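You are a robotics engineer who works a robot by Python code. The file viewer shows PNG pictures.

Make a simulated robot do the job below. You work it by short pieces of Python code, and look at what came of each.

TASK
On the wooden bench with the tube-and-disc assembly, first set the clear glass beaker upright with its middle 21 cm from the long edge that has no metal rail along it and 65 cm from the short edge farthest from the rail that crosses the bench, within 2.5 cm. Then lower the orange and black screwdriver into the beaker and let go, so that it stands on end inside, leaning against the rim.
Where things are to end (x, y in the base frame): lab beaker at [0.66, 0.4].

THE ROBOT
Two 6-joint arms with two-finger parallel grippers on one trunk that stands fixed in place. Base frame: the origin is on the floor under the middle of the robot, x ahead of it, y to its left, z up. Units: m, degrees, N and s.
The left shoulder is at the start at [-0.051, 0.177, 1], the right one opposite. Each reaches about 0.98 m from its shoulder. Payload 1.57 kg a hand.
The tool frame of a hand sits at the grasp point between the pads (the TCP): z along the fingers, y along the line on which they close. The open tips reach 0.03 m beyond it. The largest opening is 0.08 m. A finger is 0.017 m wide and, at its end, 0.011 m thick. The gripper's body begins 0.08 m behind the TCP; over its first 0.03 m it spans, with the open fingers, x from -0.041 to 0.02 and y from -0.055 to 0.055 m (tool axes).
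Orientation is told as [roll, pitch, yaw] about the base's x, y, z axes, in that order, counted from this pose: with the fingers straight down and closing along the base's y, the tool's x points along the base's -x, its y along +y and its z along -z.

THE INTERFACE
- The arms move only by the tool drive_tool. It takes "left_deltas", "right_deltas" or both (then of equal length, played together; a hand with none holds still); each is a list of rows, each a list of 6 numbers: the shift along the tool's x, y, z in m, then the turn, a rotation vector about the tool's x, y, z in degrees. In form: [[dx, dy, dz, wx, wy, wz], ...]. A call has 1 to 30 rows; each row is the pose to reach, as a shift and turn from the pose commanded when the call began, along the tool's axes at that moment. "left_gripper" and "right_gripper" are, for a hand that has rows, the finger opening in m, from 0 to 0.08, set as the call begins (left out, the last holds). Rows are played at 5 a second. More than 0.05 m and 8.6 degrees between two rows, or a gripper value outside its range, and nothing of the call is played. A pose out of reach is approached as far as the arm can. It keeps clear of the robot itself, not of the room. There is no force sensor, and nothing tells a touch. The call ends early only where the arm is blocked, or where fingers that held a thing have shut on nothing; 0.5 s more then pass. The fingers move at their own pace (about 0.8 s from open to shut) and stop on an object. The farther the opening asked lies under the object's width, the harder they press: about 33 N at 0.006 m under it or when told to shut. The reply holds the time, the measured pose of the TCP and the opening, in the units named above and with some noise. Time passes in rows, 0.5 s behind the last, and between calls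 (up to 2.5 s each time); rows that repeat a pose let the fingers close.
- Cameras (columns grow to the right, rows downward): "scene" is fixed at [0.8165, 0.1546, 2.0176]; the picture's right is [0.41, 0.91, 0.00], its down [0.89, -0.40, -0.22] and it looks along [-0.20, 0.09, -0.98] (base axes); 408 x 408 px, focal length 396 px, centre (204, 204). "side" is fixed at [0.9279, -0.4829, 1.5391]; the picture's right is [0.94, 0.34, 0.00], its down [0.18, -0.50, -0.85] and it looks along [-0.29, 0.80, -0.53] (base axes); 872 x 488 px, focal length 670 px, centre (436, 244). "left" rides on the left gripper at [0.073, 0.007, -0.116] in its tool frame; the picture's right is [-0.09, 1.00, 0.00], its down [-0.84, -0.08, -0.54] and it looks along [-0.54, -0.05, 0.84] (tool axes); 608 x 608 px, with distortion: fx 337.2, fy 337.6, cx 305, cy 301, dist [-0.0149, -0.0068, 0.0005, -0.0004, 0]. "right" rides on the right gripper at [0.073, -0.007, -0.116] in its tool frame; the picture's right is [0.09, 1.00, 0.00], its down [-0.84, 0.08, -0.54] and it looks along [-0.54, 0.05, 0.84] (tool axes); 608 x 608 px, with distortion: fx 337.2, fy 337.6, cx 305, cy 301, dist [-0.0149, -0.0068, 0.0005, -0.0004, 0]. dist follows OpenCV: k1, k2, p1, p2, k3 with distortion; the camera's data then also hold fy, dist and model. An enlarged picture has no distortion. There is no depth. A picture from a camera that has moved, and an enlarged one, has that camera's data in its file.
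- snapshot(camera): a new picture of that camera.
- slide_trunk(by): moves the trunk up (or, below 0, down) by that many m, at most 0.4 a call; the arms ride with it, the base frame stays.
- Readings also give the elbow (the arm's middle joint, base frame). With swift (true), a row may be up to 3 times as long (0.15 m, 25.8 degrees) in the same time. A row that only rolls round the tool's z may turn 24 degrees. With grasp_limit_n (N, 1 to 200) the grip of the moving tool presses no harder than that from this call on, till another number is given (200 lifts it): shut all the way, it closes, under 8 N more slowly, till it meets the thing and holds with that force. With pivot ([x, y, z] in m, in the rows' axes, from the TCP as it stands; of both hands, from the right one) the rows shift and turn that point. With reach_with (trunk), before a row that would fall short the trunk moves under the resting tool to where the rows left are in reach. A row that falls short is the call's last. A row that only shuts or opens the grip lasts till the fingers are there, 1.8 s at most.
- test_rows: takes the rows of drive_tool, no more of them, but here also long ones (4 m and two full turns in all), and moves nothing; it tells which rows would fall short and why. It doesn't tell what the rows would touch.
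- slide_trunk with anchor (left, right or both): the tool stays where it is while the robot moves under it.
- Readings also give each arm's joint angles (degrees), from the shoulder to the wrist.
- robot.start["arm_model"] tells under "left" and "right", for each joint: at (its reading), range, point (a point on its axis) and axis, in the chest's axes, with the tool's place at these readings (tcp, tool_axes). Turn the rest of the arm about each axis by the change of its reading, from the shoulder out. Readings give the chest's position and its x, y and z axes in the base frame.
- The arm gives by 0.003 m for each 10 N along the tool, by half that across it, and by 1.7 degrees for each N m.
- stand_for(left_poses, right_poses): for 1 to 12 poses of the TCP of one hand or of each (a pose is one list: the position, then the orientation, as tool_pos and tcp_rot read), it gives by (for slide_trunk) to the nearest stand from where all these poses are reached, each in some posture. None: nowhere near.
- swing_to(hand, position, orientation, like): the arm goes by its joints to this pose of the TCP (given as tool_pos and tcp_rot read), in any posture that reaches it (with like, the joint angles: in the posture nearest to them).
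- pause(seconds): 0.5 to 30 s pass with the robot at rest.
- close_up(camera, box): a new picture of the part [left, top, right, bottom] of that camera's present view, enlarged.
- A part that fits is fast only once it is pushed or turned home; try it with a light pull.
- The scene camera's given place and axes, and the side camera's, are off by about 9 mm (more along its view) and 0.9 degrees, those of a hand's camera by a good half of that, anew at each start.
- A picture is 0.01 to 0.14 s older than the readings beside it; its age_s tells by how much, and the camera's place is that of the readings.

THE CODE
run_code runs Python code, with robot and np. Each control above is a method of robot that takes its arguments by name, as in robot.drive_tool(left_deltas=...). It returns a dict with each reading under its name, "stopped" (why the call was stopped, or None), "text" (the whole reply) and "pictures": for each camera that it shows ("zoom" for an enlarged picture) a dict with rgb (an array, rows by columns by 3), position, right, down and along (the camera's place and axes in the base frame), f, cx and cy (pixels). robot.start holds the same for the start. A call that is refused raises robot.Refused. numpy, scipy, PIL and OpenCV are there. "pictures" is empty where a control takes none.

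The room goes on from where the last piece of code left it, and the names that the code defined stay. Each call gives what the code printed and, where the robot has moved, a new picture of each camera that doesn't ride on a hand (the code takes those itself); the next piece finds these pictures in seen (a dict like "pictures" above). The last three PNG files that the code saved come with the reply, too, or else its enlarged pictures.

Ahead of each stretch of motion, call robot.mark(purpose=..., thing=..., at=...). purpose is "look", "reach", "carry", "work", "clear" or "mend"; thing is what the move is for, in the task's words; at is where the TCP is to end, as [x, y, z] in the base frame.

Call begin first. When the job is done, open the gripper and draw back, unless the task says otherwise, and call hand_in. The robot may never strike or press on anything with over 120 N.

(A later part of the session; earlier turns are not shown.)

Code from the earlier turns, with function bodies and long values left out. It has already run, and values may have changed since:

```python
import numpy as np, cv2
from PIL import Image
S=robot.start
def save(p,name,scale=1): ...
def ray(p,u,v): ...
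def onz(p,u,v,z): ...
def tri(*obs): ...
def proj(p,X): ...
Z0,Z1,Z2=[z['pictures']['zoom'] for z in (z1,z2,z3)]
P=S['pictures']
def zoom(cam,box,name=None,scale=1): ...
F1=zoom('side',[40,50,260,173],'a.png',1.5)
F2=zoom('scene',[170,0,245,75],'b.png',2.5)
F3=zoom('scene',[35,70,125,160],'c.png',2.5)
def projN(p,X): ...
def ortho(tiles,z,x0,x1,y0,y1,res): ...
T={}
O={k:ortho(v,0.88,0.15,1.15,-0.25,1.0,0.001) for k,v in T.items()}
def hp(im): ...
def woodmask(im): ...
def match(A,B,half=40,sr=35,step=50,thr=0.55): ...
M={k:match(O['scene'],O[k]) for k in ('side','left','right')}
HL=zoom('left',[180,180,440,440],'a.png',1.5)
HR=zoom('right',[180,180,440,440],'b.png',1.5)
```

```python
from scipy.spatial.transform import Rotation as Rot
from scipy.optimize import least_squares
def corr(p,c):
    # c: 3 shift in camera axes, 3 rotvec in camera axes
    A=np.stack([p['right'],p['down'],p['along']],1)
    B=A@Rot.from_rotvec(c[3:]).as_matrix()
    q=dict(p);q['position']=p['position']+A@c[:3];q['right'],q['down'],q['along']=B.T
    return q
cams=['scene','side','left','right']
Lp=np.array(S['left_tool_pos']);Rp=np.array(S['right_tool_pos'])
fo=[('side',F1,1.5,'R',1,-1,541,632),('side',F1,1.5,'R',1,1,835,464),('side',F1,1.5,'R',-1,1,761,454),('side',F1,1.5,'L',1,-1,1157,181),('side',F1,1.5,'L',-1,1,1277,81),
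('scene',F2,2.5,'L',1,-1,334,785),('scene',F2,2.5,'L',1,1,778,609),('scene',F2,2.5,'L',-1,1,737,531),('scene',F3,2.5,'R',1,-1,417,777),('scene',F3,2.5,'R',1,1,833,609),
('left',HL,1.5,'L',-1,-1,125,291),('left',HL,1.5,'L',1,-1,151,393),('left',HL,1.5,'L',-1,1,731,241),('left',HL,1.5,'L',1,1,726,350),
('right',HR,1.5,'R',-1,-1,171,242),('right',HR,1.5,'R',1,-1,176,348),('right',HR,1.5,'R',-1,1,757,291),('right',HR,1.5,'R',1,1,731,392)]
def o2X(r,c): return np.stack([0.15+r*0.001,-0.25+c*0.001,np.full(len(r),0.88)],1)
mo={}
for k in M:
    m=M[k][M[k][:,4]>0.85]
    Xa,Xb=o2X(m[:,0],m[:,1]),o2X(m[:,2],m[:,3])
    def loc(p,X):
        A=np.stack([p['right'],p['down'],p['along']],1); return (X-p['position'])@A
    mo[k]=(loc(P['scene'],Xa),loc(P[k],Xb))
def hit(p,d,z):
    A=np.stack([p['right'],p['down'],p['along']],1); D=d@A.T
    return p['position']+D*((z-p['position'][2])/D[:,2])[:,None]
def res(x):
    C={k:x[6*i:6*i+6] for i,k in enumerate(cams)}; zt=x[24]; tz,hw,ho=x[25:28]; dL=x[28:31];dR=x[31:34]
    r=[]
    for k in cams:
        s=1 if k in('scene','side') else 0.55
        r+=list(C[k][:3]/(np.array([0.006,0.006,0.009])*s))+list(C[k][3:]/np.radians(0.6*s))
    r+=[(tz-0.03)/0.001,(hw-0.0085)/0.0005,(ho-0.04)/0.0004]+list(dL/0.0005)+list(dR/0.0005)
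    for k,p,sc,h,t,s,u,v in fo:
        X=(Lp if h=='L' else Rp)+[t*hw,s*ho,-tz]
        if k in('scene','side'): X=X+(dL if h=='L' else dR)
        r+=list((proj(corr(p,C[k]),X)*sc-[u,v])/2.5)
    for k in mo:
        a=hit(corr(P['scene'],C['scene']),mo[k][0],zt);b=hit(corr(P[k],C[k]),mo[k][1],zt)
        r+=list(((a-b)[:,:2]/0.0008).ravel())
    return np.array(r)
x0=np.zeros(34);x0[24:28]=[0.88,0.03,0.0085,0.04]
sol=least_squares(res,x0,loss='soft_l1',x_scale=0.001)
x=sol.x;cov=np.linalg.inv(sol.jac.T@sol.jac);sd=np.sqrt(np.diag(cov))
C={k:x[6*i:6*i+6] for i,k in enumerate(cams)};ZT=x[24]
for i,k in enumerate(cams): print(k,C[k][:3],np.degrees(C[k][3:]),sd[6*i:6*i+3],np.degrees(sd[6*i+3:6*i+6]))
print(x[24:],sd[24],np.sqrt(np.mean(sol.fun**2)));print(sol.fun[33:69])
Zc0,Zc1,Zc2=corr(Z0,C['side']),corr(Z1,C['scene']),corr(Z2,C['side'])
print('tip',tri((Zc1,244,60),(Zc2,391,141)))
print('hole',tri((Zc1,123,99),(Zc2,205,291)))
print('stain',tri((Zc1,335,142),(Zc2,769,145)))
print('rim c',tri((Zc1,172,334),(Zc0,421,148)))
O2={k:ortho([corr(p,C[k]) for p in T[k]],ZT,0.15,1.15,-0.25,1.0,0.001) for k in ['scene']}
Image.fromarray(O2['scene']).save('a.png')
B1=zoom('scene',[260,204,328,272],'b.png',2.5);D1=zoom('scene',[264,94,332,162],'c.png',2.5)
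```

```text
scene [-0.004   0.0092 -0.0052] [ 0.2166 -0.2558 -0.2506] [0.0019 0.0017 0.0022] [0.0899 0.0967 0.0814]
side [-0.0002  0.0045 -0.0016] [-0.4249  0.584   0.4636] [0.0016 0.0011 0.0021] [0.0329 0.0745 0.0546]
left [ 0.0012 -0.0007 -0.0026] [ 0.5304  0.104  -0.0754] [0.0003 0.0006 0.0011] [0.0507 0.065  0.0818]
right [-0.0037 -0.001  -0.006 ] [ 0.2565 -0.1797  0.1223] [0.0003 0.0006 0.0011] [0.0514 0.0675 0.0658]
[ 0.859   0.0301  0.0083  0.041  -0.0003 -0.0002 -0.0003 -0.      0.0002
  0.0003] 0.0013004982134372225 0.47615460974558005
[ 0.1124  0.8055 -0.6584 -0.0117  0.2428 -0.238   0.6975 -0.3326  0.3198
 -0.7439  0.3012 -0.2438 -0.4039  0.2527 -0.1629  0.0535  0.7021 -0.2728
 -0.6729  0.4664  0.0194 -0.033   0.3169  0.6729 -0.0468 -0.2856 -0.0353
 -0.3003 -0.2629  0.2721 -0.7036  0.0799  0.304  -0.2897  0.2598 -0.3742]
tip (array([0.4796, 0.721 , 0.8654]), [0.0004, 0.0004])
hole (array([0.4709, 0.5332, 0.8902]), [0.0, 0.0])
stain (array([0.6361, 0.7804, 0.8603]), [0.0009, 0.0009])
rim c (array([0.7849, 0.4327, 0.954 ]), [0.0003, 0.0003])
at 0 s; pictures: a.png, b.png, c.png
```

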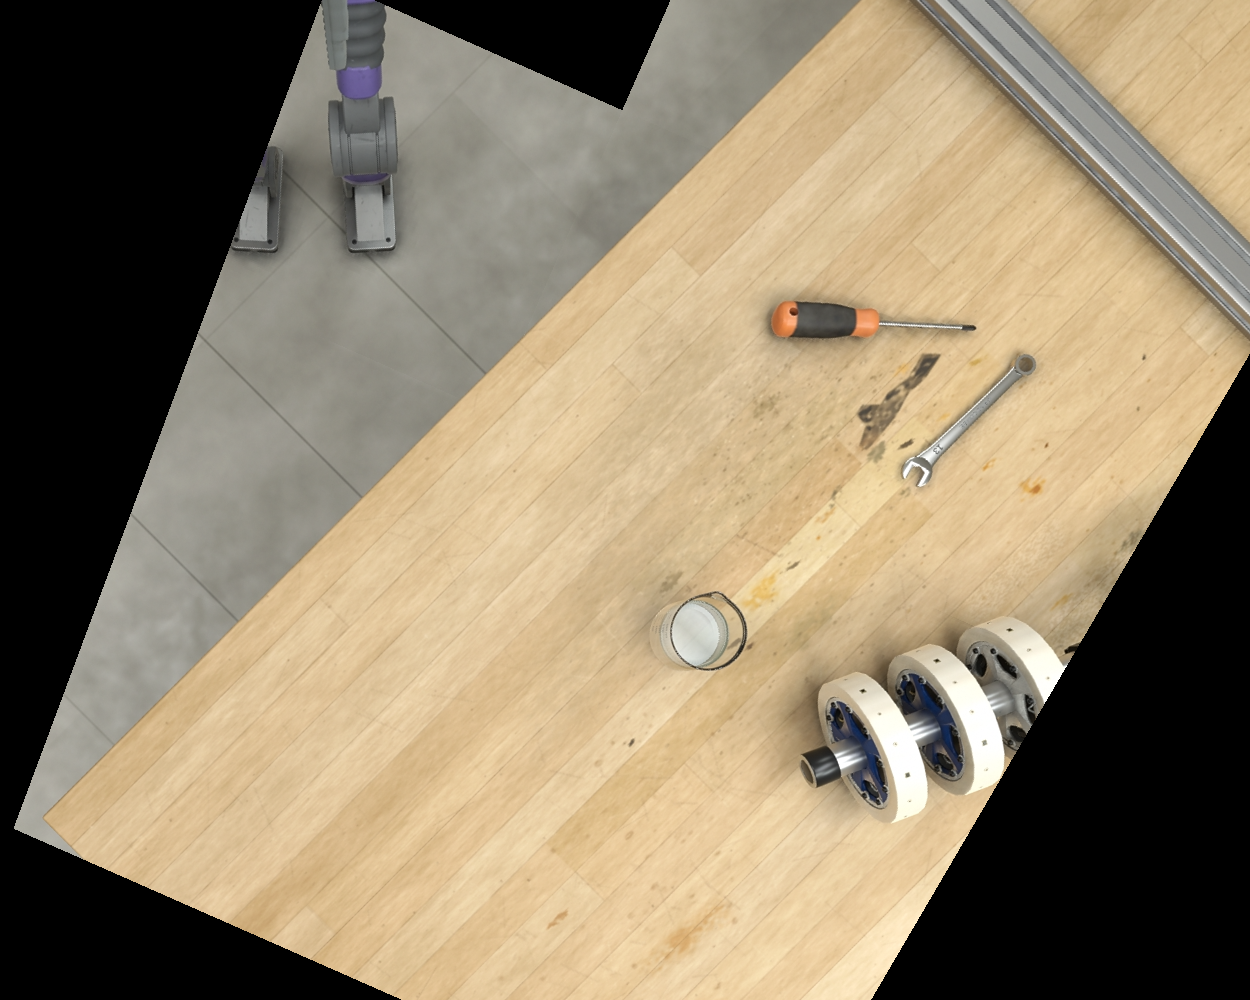

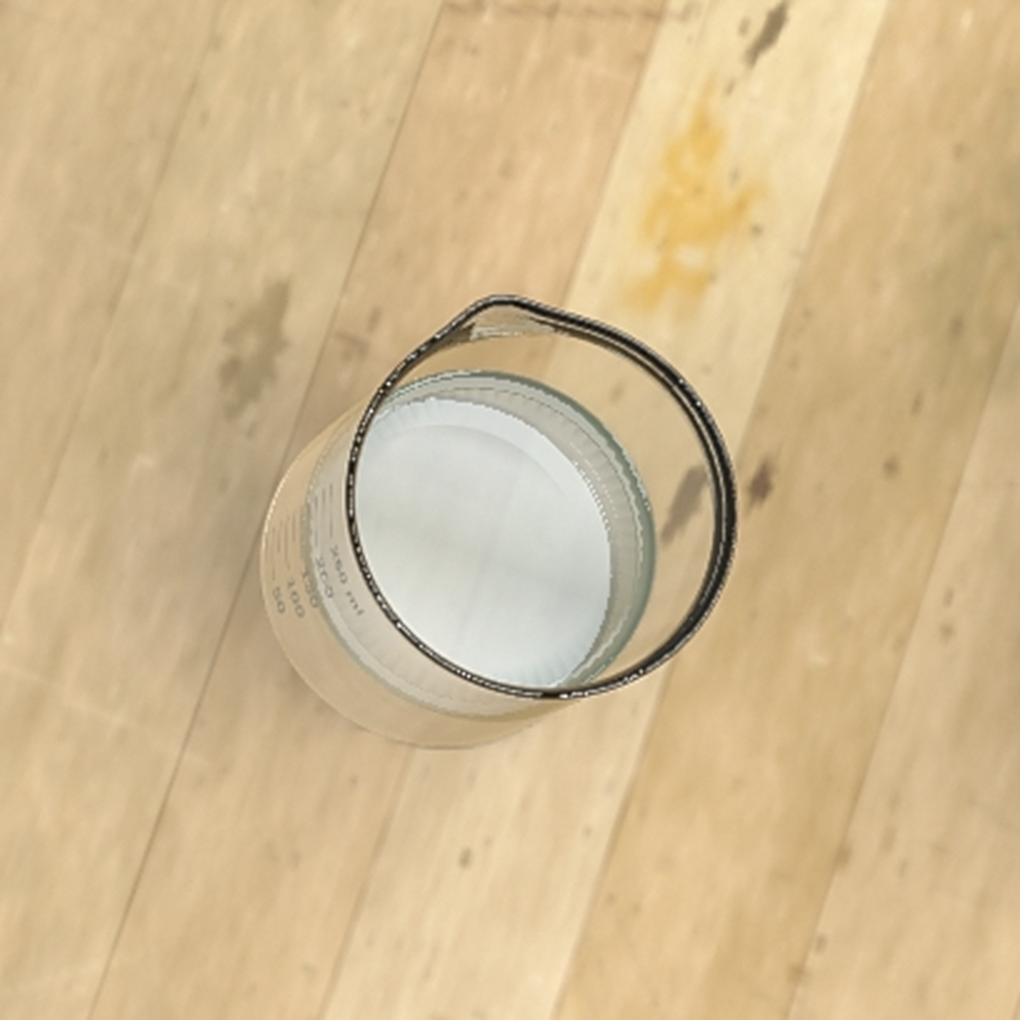

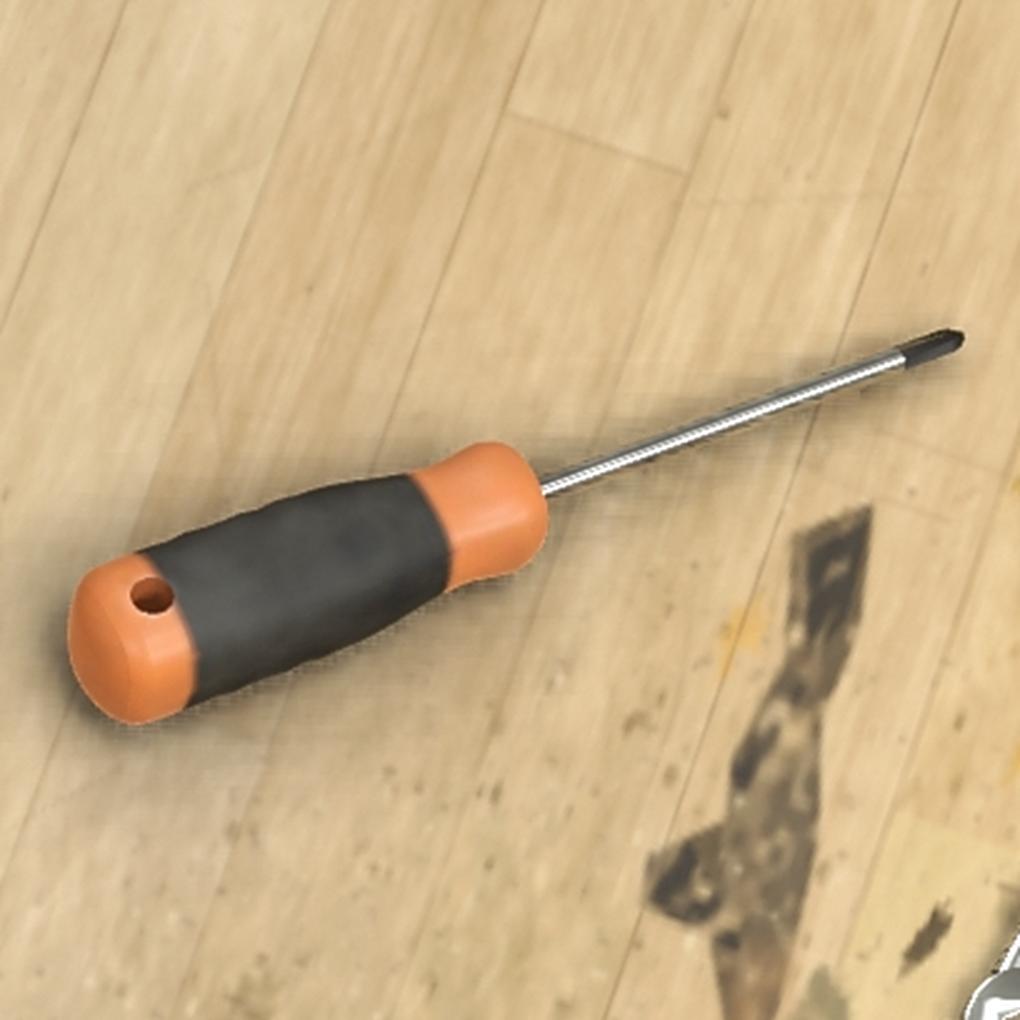

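```python
B1c=corr(B1,C['scene']);D1c=corr(D1,C['scene']);HLc=corr(HL,C['left'])
def fitrim(obs,x0):
    def r(x): return np.array([np.linalg.norm(onz(p,u/s,v/s,x[2])[:2]-x[:2])-x[3] for p,s,pts in obs for u,v in pts])
    so=least_squares(r,x0); return so.x,so.fun
rim,f=fitrim([(B1c,2.5,[(351,500),(372,592),(450,668),(550,694),(650,663),(715,585),(729,510),(690,395),(370,415)]),
 (Zc0,1,[(508,150),(420,196),(380,188),(470,191),(410,102),(470,114),(345,169)]),
 (HLc,1.5,[(549,862),(680,860),(615,906),(575,828),(660,893),(570,895)])],[0.785,0.433,0.954,0.035])
print('rim',rim,f)
print('base r',[np.linalg.norm(onz(B1c,u/2.5,v/2.5,ZT+0.004)[:2]-rim[:2]) for u,v in [(261,565),(300,680),(440,749)]])
print('spout',onz(B1c,497/2.5,296/2.5,rim[2])-rim[:3])
for u,v in [(325,290),(494,290),(333,190),(503,200)]:
    o,d=ray(Zc0,u,v); n=np.cross(d,[0,0,1]);n/=np.linalg.norm(n); print('wall',(rim[:3]-o)@n)
tip,e=tri((D1c,964/2.5,337/2.5),(Zc2,391,141));print('tip',tip,e)
butt,e=tri((D1c,88/2.5,655/2.5),(Zc2,205,333));print('butt',butt,e)
for nm,uv,z in [('collar end',(541,492),0.871),('colA',(485,442),0.871),('colB',(532,562),0.871),('neckA',(425,470),0.872),('neckB',(465,584),0.872),('midA',(300,493),0.874),('midB',(357,641),0.874),('bA',(135,553),0.876),('bB',(190,705),0.876)]:
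    print(nm,onz(D1c,uv[0]/2.5,uv[1]/2.5,z))
cn=np.array([0.968,-0.207]);e1=np.array([0.15,0.612])-cn;e1/=np.linalg.norm(e1);n1=np.array([e1[1],-e1[0]]);print('target',cn+0.65*e1+0.21*n1)
R0=np.diag([-1.,1,-1])
def RM(rpy): return Rot.from_euler('xyz',rpy,degrees=True).as_matrix()@R0
def RPY(R): return Rot.from_matrix(R@R0.T).as_euler('xyz',degrees=True)
for pit in (-30,-40,-45,-50,-60):
    print(pit,RM([0,pit,17])[:,2],robot.stand_for(left_poses=[[0.785,0.433,0.92,0,pit,17],[0.658,0.401,0.92,0,pit,17]])['text'])
zoom('side',[40,0,300,146],'a.png',1.3);D2=zoom('side',[325,172,470,253],'b.png',1.5);zoom('scene',[0,0,260,260],'c.png',2.5)
```

```text
rim [0.7846 0.433  0.9537 0.0348] [-0.0008  0.0004  0.0003  0.0002 -0.0002 -0.0005 -0.0007 -0.0007 -0.0011
  0.0001 -0.     -0.0002 -0.      0.0004  0.0002 -0.     -0.     -0.0002
  0.0007  0.0021  0.0011 -0.0009]
base r [np.float64(0.03426731414190341), np.float64(0.03552219065642236), np.float64(0.03577706829261255)]
spout [-0.0366  0.0098  0.    ]
wall 0.03326560032443705
wall -0.03521252538267896
wall 0.0329817204136703
wall -0.03474132128720473
tip [0.4794 0.7232 0.8641] [0.0002, 0.0002]
butt [0.4752 0.5188 0.8802] [0.0012, 0.0012]
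collar end [0.4768 0.6233 0.871 ]
colA [0.4621 0.6177 0.871 ]
colB [0.49   0.6145 0.871 ]
neckA [0.463  0.6031 0.872 ]
neckB [0.489  0.5993 0.872 ]
midA [0.4577 0.5763 0.874 ]
midB [0.4918 0.5725 0.874 ]
bA [0.4565 0.5386 0.876 ]
bB [0.4911 0.5342 0.876 ]
target [0.6572 0.4013]
-30 [ 0.4782  0.1462 -0.866 ] by: None
-40 [ 0.6147  0.1879 -0.766 ] by: None
-45 [ 0.6762  0.2067 -0.7071] by: None
-50 [ 0.7326  0.224  -0.6428] by: 0.0
-60 [ 0.8282  0.2532 -0.5   ] by: 0.0
at 0 s; pictures: scene, side, a.png, b.png, c.png
```

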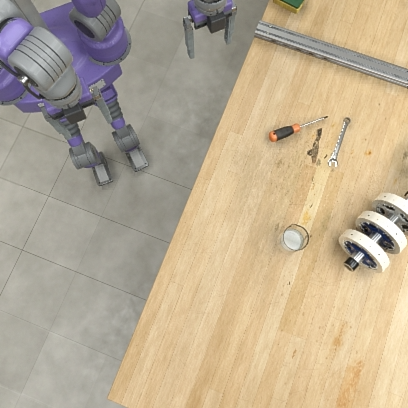

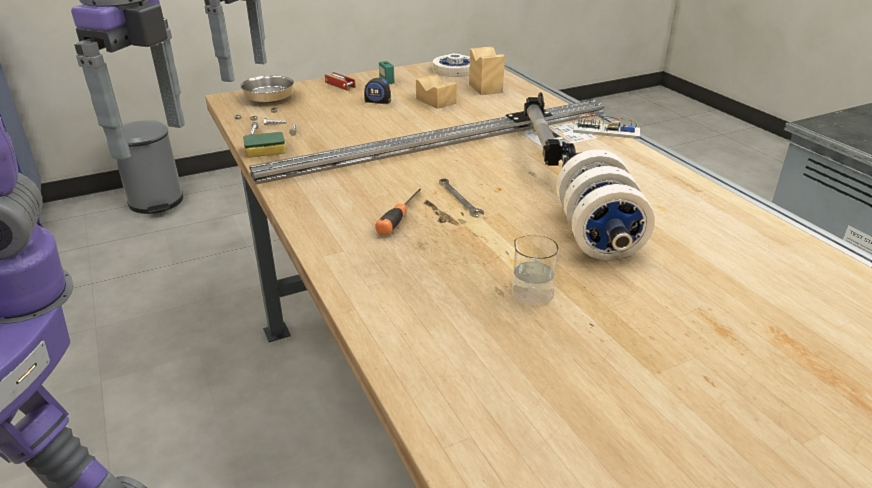

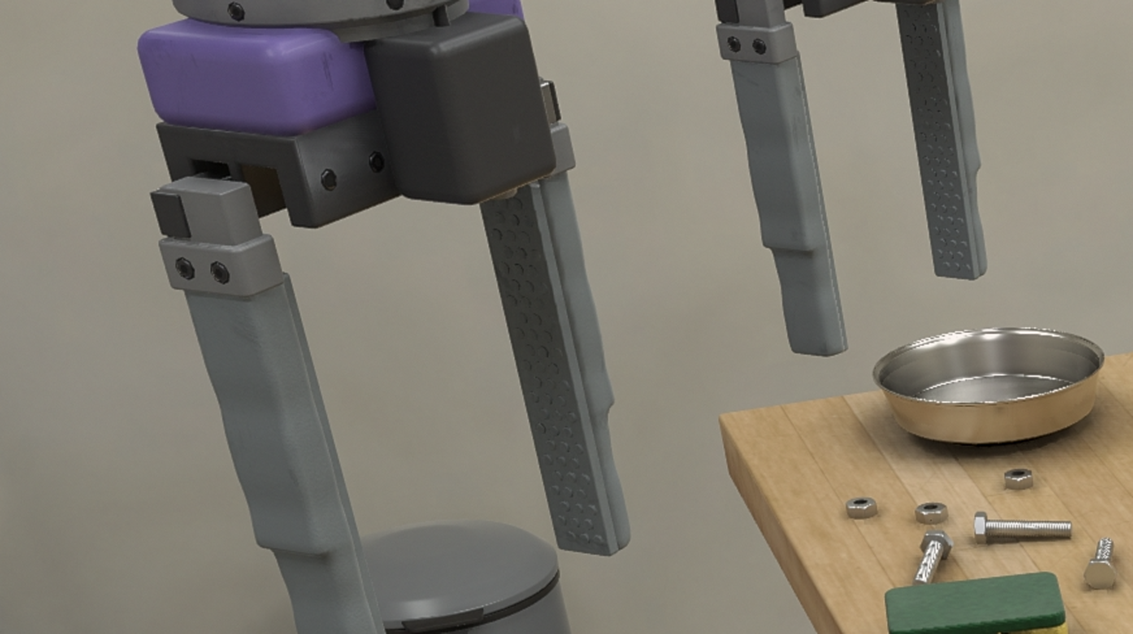

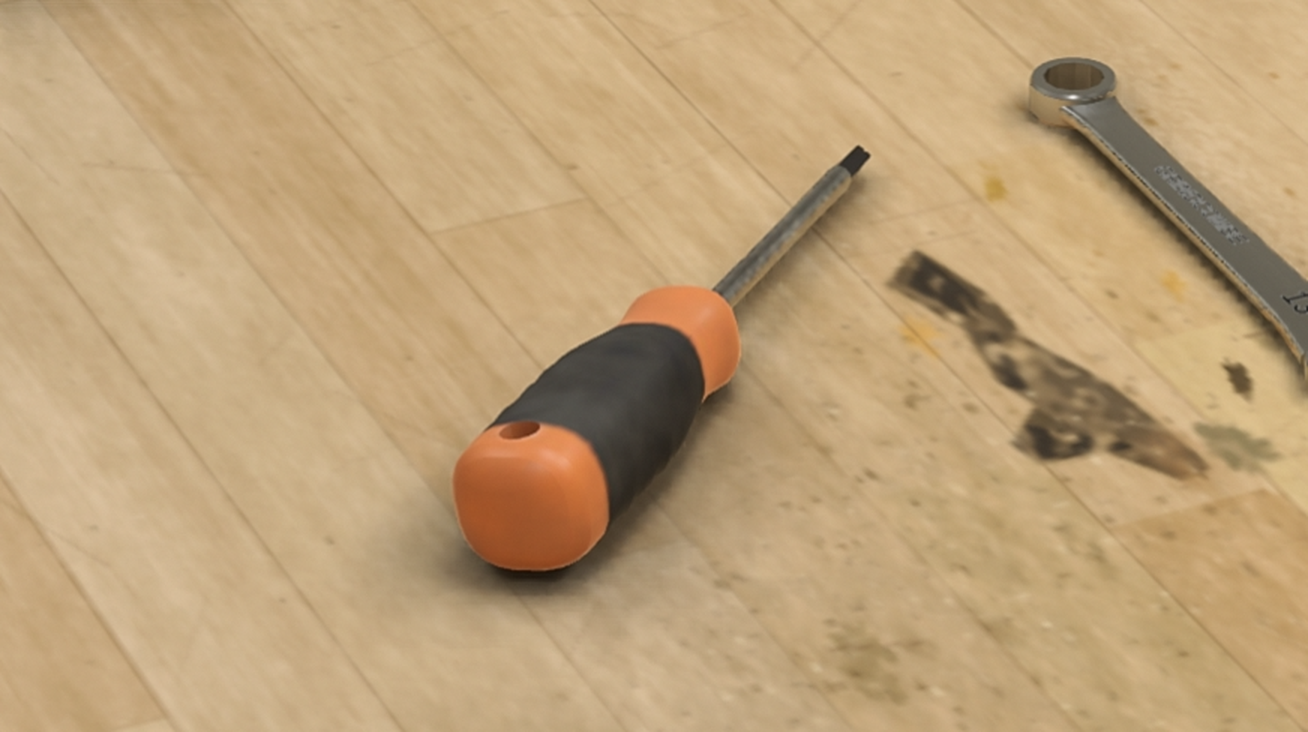

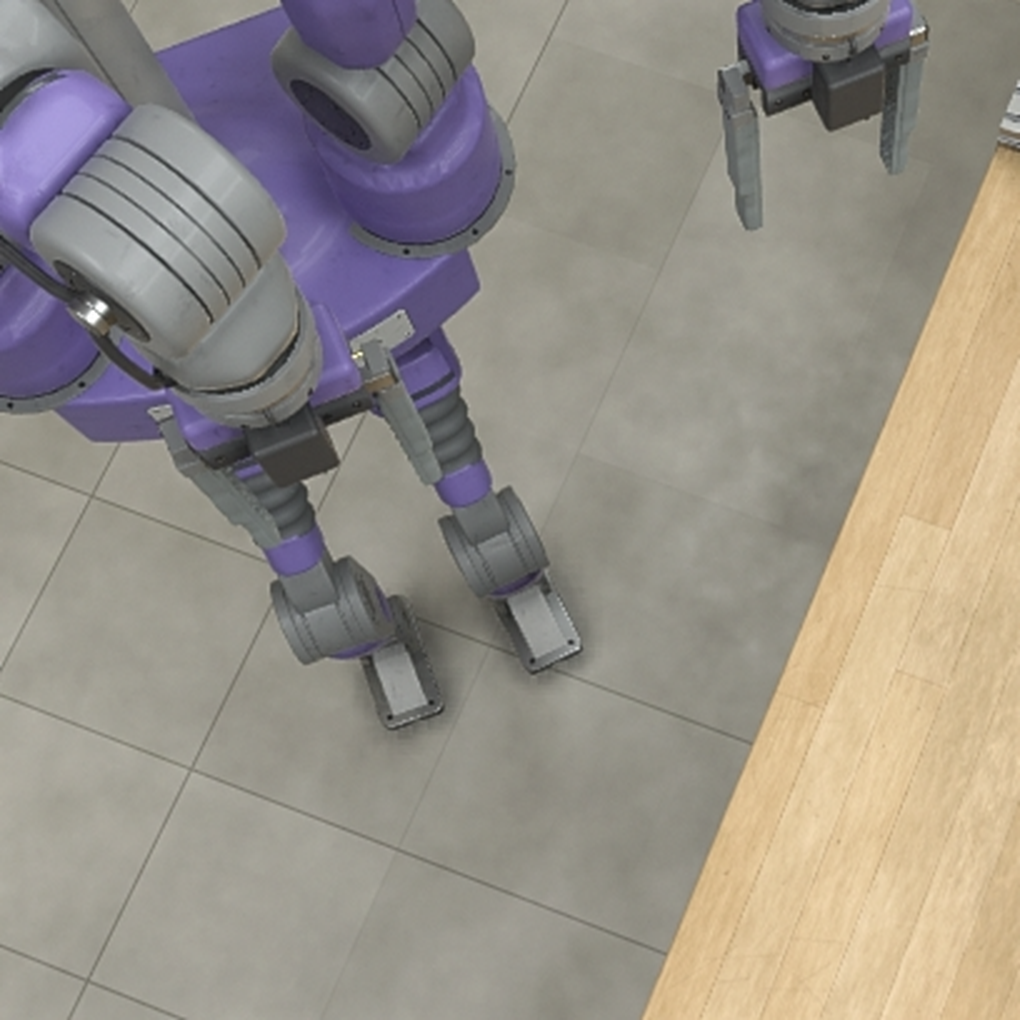

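```python
D2c=corr(D2,C['side'])
for nm,a,b in [('tip',(964,337),(865,150)),('tipblack',(903,357),(845,171)),('hole',(152,595),(520,430)),('butt',(88,660),(522,512))]:
    print(nm,tri((D1c,a[0]/2.5,a[1]/2.5),(D2c,b[0]/1.5,b[1]/1.5)))
from scipy.spatial.transform import Slerp
cmd={'p':np.array(S['left_tool_pos'],float),'R':RM([0,0,0])}
def rows_of(poses,c=None):
    c=c or cmd
    return [list(map(float,list(c['R'].T@(p-c['p']))+list(Rot.from_matrix(c['R'].T@R).as_rotvec(degrees=True)))) for p,R in poses]
RB=RM([0,-55,17]);G=np.array([0.7846,0.433,0.919]);TG=np.array([0.658,0.401,0.919])
aB=RB[:,2];PRE=G-0.09*aB
for yawf in (17,-15,-30,-45):
    RS=RM([0,30,-91.5]); gs=np.array([0.475,0.565,0.892])
    RF=RM([0,-30,yawf]); h=np.array([np.cos(np.radians(yawf)),np.sin(np.radians(yawf)),0])
    F=np.array([0.658,0.401,1.018])+0.026*h
    poses=[(PRE,RB),(G,RB),(G+[0,0,0.025],RB),(TG+[0,0,0.025],RB),(TG,RB),(TG-0.11*aB,RB),(gs-0.07*RS[:,2],RS),(gs,RS),(gs+[0,0,0.1],RS),(F+0.02*h+[0,0,0.115],RF),(F,RF),(F-0.1*RF[:,2],RF)]
    print(yawf,RS[:,2],RS[:,0],robot.test_rows(left_deltas=rows_of(poses))['text'])
```

```text
tip (array([0.4798, 0.7227, 0.8653]), [0.0001, 0.0001])
tipblack (array([0.4795, 0.7082, 0.8669]), [0.0004, 0.0004])
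hole (array([0.4709, 0.5328, 0.8906]), [0.0001, 0.0001])
butt (array([0.4758, 0.5185, 0.8794]), [0.0011, 0.0011])
17 [ 0.0131  0.4998 -0.866 ] [0.0227 0.8657 0.5   ] left hand would fall short: row 10 (row 10: the arm is stretched; short by 0.066 m and 26.0 degrees; another posture of the arm reaches the last pose; with reach_with the robot looks for a place from which the rows are in reach)
-15 [ 0.0131  0.4998 -0.866 ] [0.0227 0.8657 0.5   ] left hand would fall short: row 10 (row 10: the arm is stretched; short by 0.116 m and 34.0 degrees; another posture of the arm reaches the last pose; with reach_with the robot looks for a place from which the rows are in reach)
-30 [ 0.0131  0.4998 -0.866 ] [0.0227 0.8657 0.5   ] left hand would fall short: row 10, 11 (row 10: the arm is stretched; short by 0.127 m and 34.0 degrees; another posture of the arm reaches the last pose; with reach_with the robot looks for a place from which the rows are in reach)
-45 [ 0.0131  0.4998 -0.866 ] [0.0227 0.8657 0.5   ] left hand would fall short: row 10, 11, 12 (row 10: the arm is stretched; short by 0.136 m and 32.0 degrees; no clear posture reaches the last pose from here; it does with the tool turned by [9.0, -9.0, 8.0] degrees about the base axes; with reach_with the robot looks for a place from which the rows are in reach)
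at 0 s; pictures: scene, side
```

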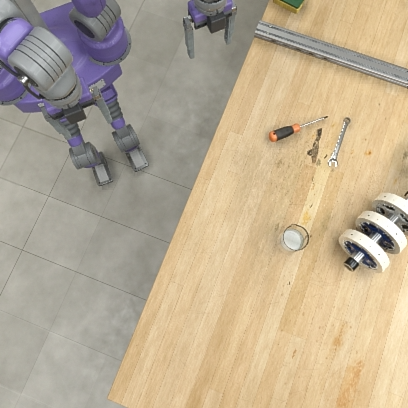

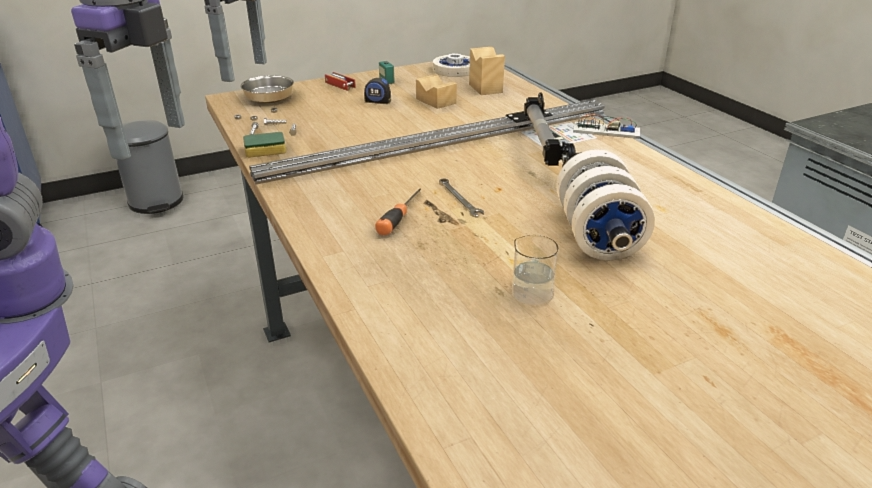

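```python
TIP=np.array([0.4797,0.723,0.865]);BUTT=np.array([0.4737,0.518,0.8775]);sd_=(TIP-BUTT)/np.linalg.norm(TIP-BUTT)
def sdplan(alpha,yawf,bc=np.array([0.658,0.401])):
    RS=RM([0,alpha,-91.7]); hc=BUTT+0.054*sd_; gs=hc-0.017*RS[:,2]
    tl=RS.T@(TIP-gs); sl=RS.T@sd_; beta=np.degrees(np.arctan2(sl[0],sl[2]))
    h=np.array([np.cos(np.radians(yawf)),np.sin(np.radians(yawf)),0])
    def pose(off,z,lean):
        R=RM([0,-(beta-lean),yawf]); return np.array([bc[0],bc[1],ZT+z])+off*h-R@tl,R
    return RS,gs,pose
for alpha in (10,15,20):
  for yawf in (15,0,-15):
    RS,gs,pose=sdplan(alpha,yawf); F,RF=pose(-0.027,0.006,25)
    poses=[(PRE,RB),(G,RB),(TG,RB),(TG-0.11*aB,RB),(gs-0.07*RS[:,2],RS),(gs,RS),(gs+[0,0,0.1],RS),pose(-0.008,0.13,14),pose(-0.015,0.06,18),(F,RF),(F-0.1*RF[:,2],RF)]
    print(alpha,yawf,F,RPY(RF),robot.test_rows(left_deltas=rows_of(poses))['text'][:200])
```

```text
10 15 [0.6809 0.4072 1.0128] [  0.     -51.5122  15.    ] every row is in reach
10 0 [0.6817 0.4011 1.0128] [  0.     -51.5122   0.    ] every row is in reach
10 -15 [0.6809 0.3949 1.0128] [  0.     -51.5122 -15.    ] every row is in reach
15 15 [0.6818 0.4074 1.0139] [  0.     -46.5122  15.    ] every row is in reach
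15 0 [0.6827 0.4011 1.0139] [  0.     -46.5122   0.    ] every row is in reach
15 -15 [0.6819 0.3947 1.0139] [ -0.     -46.5122 -15.    ] every row is in reach
20 15 [0.6829 0.4077 1.015 ] [ -0.     -41.5122  15.    ] every row is in reach
20 0 [0.6837 0.4011 1.015 ] [  0.     -41.5122   0.    ] every row is in reach
20 -15 [0.6829 0.3944 1.015 ] [  0.     -41.5122 -15.    ] every row is in reach
at 0 s; pictures: scene, side
```

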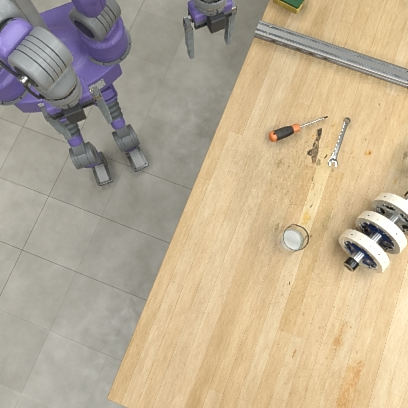

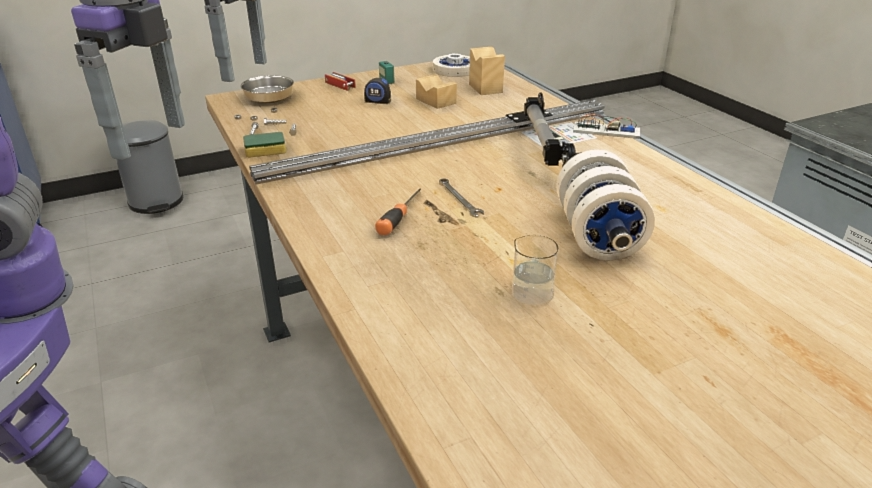

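```python
from scipy.interpolate import PchipInterpolator, CubicSpline
from scipy.spatial.transform import RotationSpline
def path(wps,v=0.04,w=7.5,n=None,ramp=0.25):
    ps=[cmd['p']]+[np.array(p,float) for p,_ in wps];Rs=[cmd['R']]+[R for _,R in wps]
    def cost(p,R,q,Q): return max(np.linalg.norm(q-p)/v,np.degrees(Rot.from_matrix(R.T@Q).magnitude())/w,1e-6)
    t=np.cumsum([0]+[cost(ps[i],Rs[i],ps[i+1],Rs[i+1]) for i in range(len(wps))])
    fp=PchipInterpolator(t,np.array(ps))
    rv=np.array([Rot.from_matrix(R@Rs[0].T).as_rotvec() for R in Rs]);fr_=PchipInterpolator(t,rv)
    fr=lambda s: Rot.from_rotvec(fr_(s)).as_matrix()@Rs[0]
    tt=np.linspace(0,t[-1],300);L=np.cumsum([0]+[cost(fp(a),fr(a),fp(b),fr(b)) for a,b in zip(tt[:-1],tt[1:])])
    n=n or max(2,int(np.ceil(L[-1]/(1-ramp))))
    u=np.linspace(0,1,1001);vel=np.minimum(1,np.minimum(u,1-u)/ramp);s=np.cumsum(vel);s/=s[-1]
    ss=np.interp(np.arange(1,n+1)/n,u,s)*L[-1]
    return [(fp(q),fr(q)) for q in np.interp(ss,L,tt)]
def go(poses,**kw):
    r=robot.drive_tool(left_deltas=rows_of(poses),**kw)
    cmd['p'],cmd['R']=np.array(poses[-1][0]),poses[-1][1]
    print('rows',len(poses),'stopped',r['stopped'],'t',r['time'],'pos',r['left_tool_pos'],'rot',r['left_tcp_rot'],'w',r['left_gripper_width'],'\n cmd',cmd['p'],RPY(cmd['R']),'j',r['left_joint angles'],r['chest position'])
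    if r['stopped'] or 'short' in r['text']: print(r['text'])
    return r
pp=path([(PRE-0.07*aB,RM([0,-52,16])),(PRE,RB)],v=0.046)
print(len(pp),robot.test_rows(left_deltas=rows_of(pp))['text'])
robot.mark(purpose='reach',thing='clear glass beaker',at=list(map(float,G)))
r=go(pp,left_gripper=0.08)
def circ(c,z,rad,n=72):
    a=np.linspace(0,2*np.pi,n,endpoint=False);return np.stack([c[0]+rad*np.cos(a),c[1]+rad*np.sin(a),np.full(n,z)],1)
def overlay(p,cam,pts,name,sc=1.5):
    q=corr(p,C[cam]);im=cv2.resize(np.asarray(p['rgb'],np.uint8),None,fx=sc,fy=sc,interpolation=cv2.INTER_CUBIC)
    for X in pts:
        u,v=proj(q,X)*sc
        if abs(u)<5000 and abs(v)<5000: cv2.circle(im,(int(u),int(v)),1,(255,0,0),-1)
    Image.fromarray(im).save(name)
hl=robot.snapshot(camera='left')['pictures']['left']
overlay(hl,'left',np.vstack([circ(rim,rim[2],0.035),circ(rim,ZT,0.0345)]),'a.png')
```

```text
15 every row is in reach
rows 15 stopped None t 3.4 pos [0.7147, 0.4115, 0.9712] rot [0.1, -54.7, 17.0] w 0.0799 
 cmd [0.7141 0.4114 0.9706] [  0. -55.  17.] j [17.5, 36.3, 0.0, 108.5, 3.4, 27.9, -1.3] [-0.0807, 0.0006, 1.0054]
at 3 s; pictures: scene, side, a.png
```

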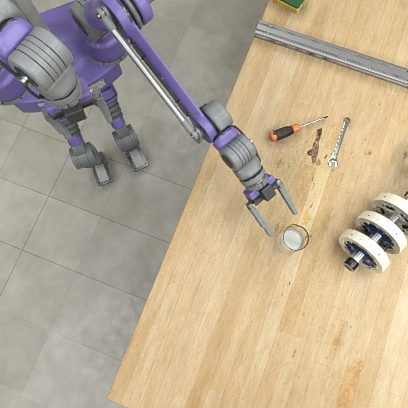

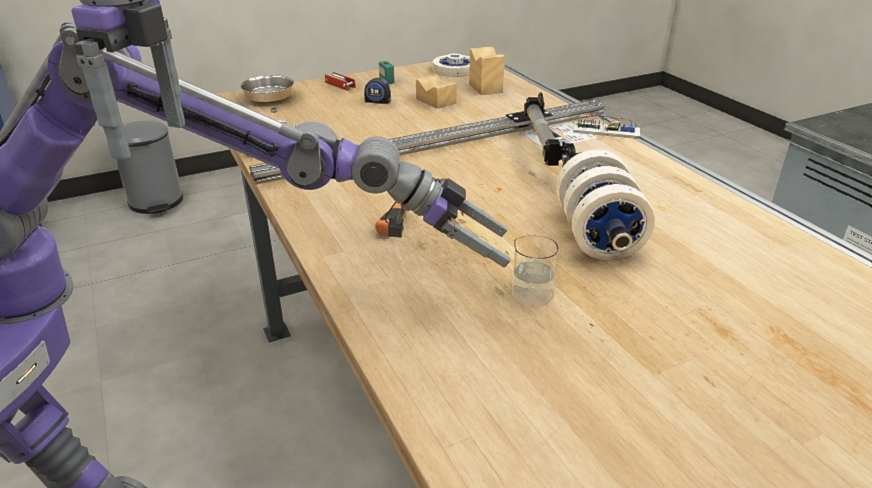

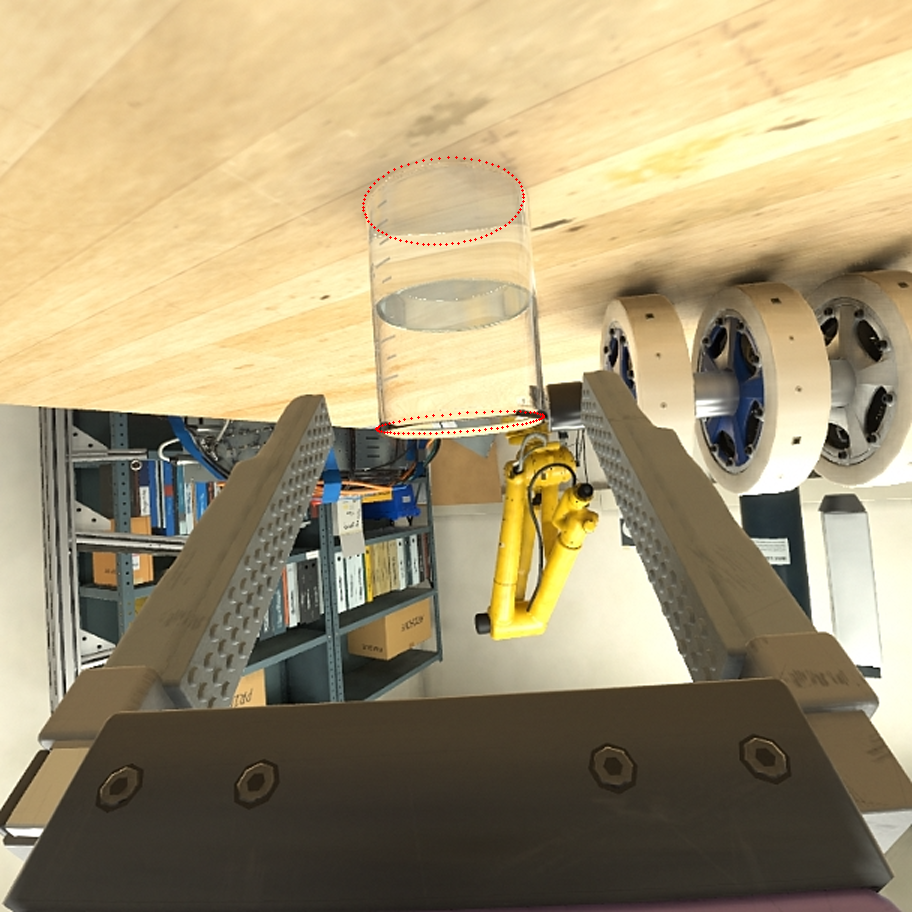

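```python
q=zoom('side',[340,140,570,290]);cp=corr(hl,C['left'])['position'];print(cp)
overlay(q,'side',[cp+[0,0,-k*0.01] for k in range(0,13)],'a.png')
for u,v in [(369,240),(378,400),(529,235),(542,395)]:
    o,d=ray(corr(hl,C['left']),u/1.5,v/1.5); n=np.cross(d,[0,0,1]);n/=np.linalg.norm(n); print('wall',(rim[:3]-o)@n)
```

```text
[0.5787 0.3782 0.9767]
wall -0.03308503758939325
wall -0.03368643384179355
wall 0.03532794070686379
wall 0.035003557918071235
at 3 s; pictures: a.png
```

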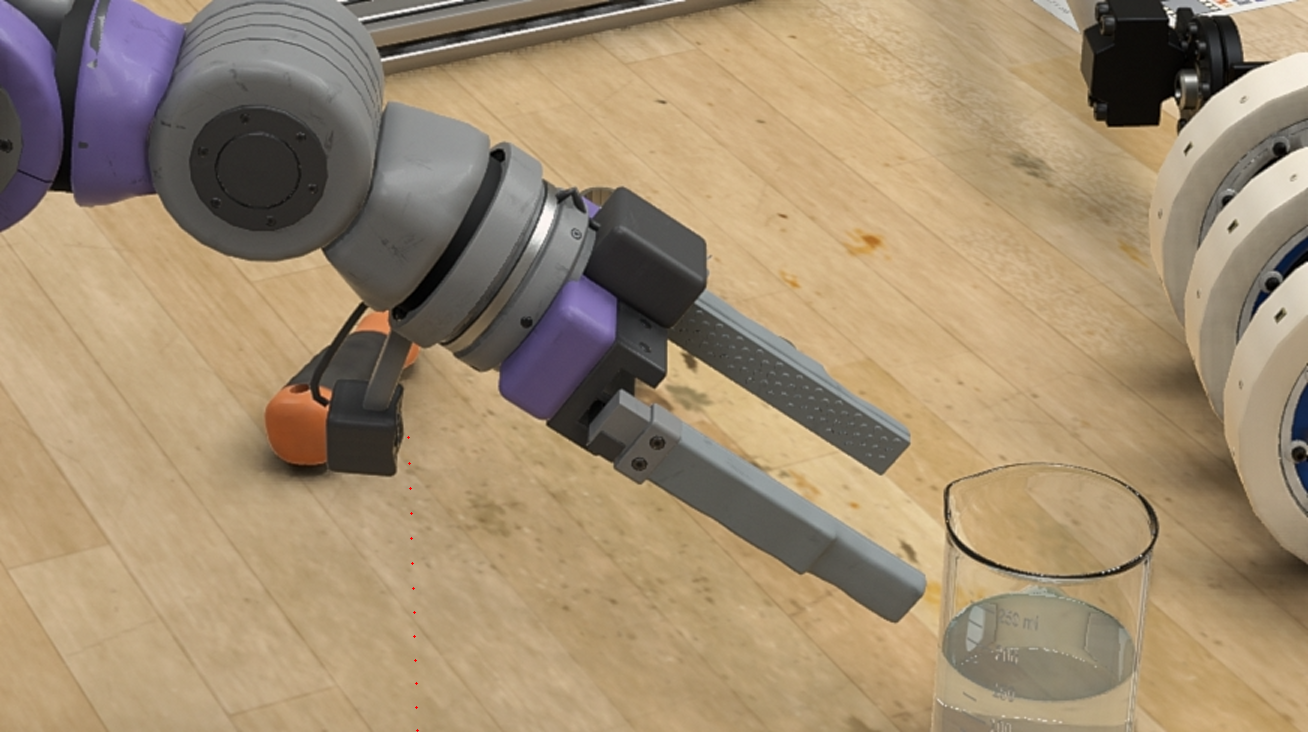

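```python
G=G+0.0009*RB[:,1]
r=go(path([(G,RB)],n=5,ramp=0.35))
r=go([(G,RB)],left_gripper=0.0,grasp_limit_n=15)
hl=robot.snapshot(camera='left')['pictures']['left']
overlay(hl,'left',np.vstack([circ(G,rim[2],0.035),circ(G,ZT,0.0345)]),'a.png')
q=zoom('side',[410,190,640,320]);overlay(q,'side',np.vstack([circ(G,rim[2],0.035),circ(G,ZT,0.0345)]),'b.png')
```

```text
rows 5 stopped None t 4.8 pos [0.7855, 0.4338, 0.9169] rot [0.1, -54.6, 17.0] w 0.0799 
 cmd [0.7843 0.4339 0.919 ] [ -0. -55.  17.] j [17.4, 53.3, 0.0, 102.9, 3.2, 28.0, -1.1] [-0.0809, 0.0005, 1.0054]
rows 1 stopped None t 5.9 pos [0.785, 0.4343, 0.9168] rot [-0.3, -55.0, 17.1] w 0.0703 
 cmd [0.7843 0.4339 0.919 ] [  0. -55.  17.] j [17.5, 53.1, 0.0, 103.3, 3.6, 27.6, -1.4] [-0.0808, 0.0005, 1.0054]
at 6 s; pictures: scene, side, a.png, b.png
```

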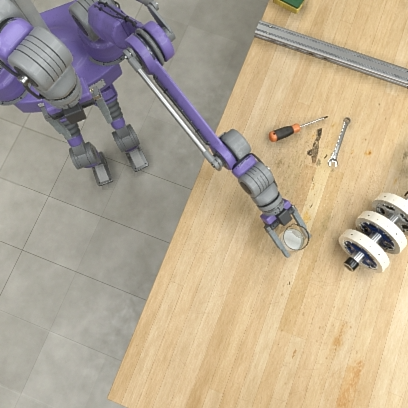

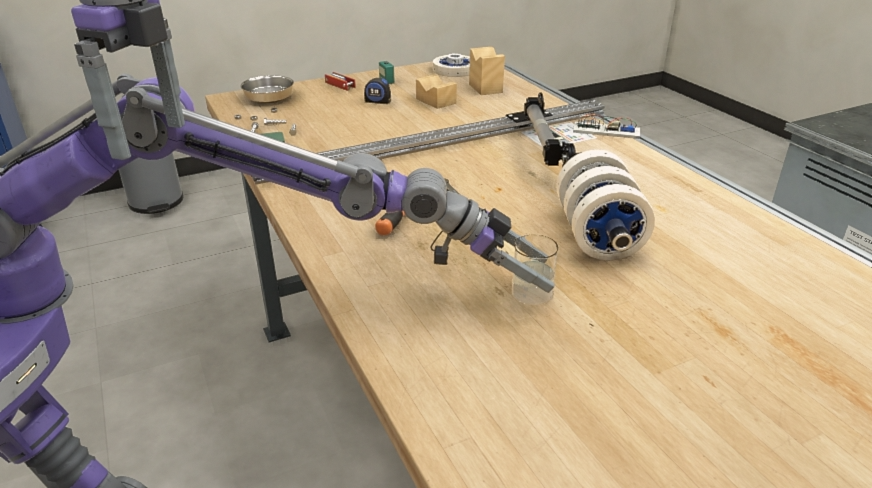

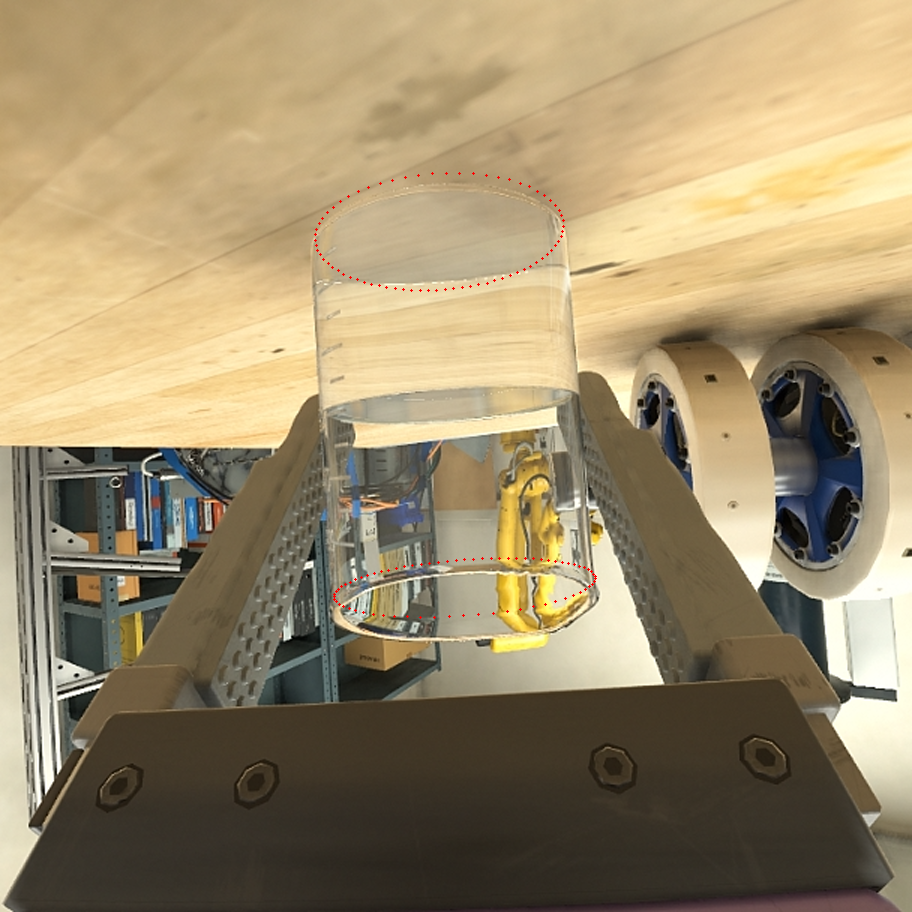

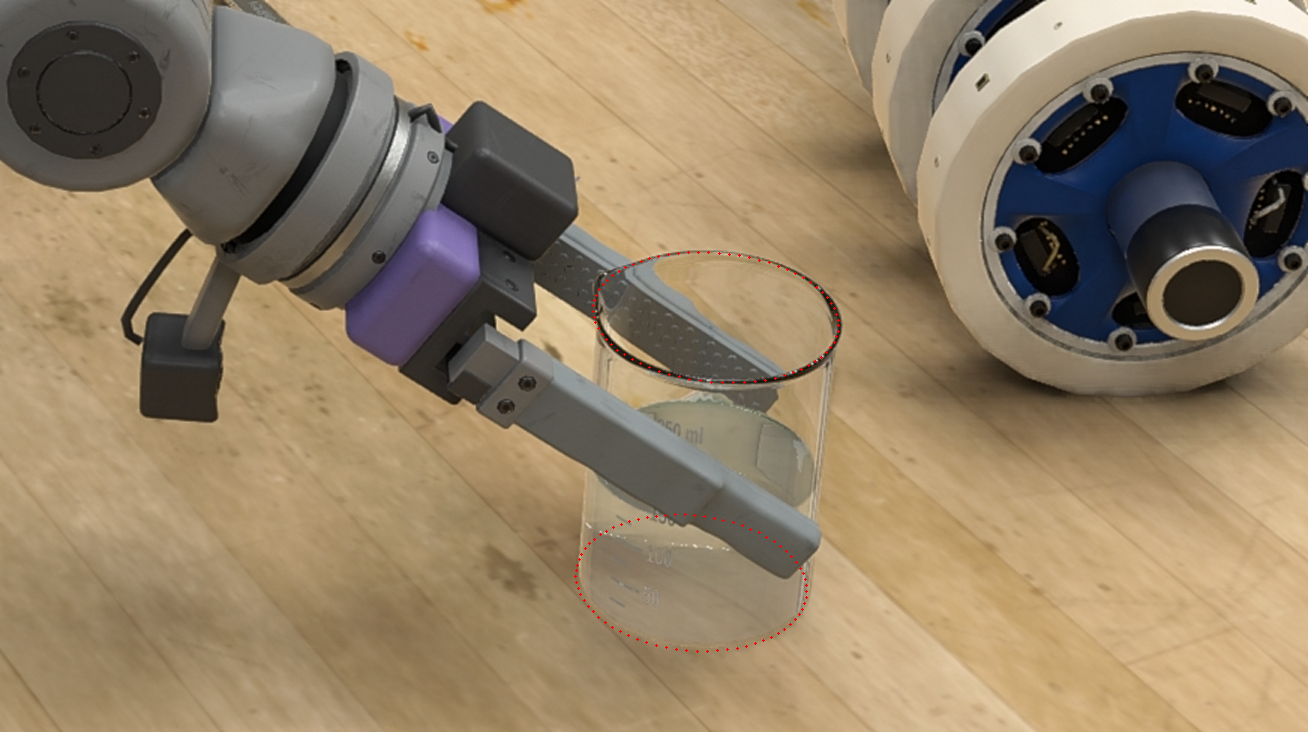

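```python
TG=np.array([0.658,0.401,0.917])
pp=path([(G+[-0.008,-0.002,0.024],RB),((G+TG)/2+[0,0,0.035],RB),(TG+[0.004,0.001,0.02],RB),(TG,RB)],n=14,ramp=0.35)
robot.mark(purpose='carry',thing='clear glass beaker',at=list(map(float,TG)))
r=go(pp)
hl=robot.snapshot(camera='left')['pictures']['left']
pts=np.vstack([circ(TG,rim[2],0.035),circ(TG,ZT,0.0345)])
overlay(hl,'left',pts,'a.png')
q=zoom('side',[330,190,560,320]);overlay(q,'side',pts,'b.png')
```

```text
rows 14 stopped None t 9.0 pos [0.6593, 0.4014, 0.9178] rot [-0.4, -55.0, 17.2] w 0.0703 
 cmd [0.658 0.401 0.917] [  0. -55.  17.] j [18.2, 33.1, 0.0, 122.8, 5.0, 27.6, -2.9] [-0.0807, 0.0005, 1.0054]
at 9 s; pictures: scene, side, a.png, b.png
```

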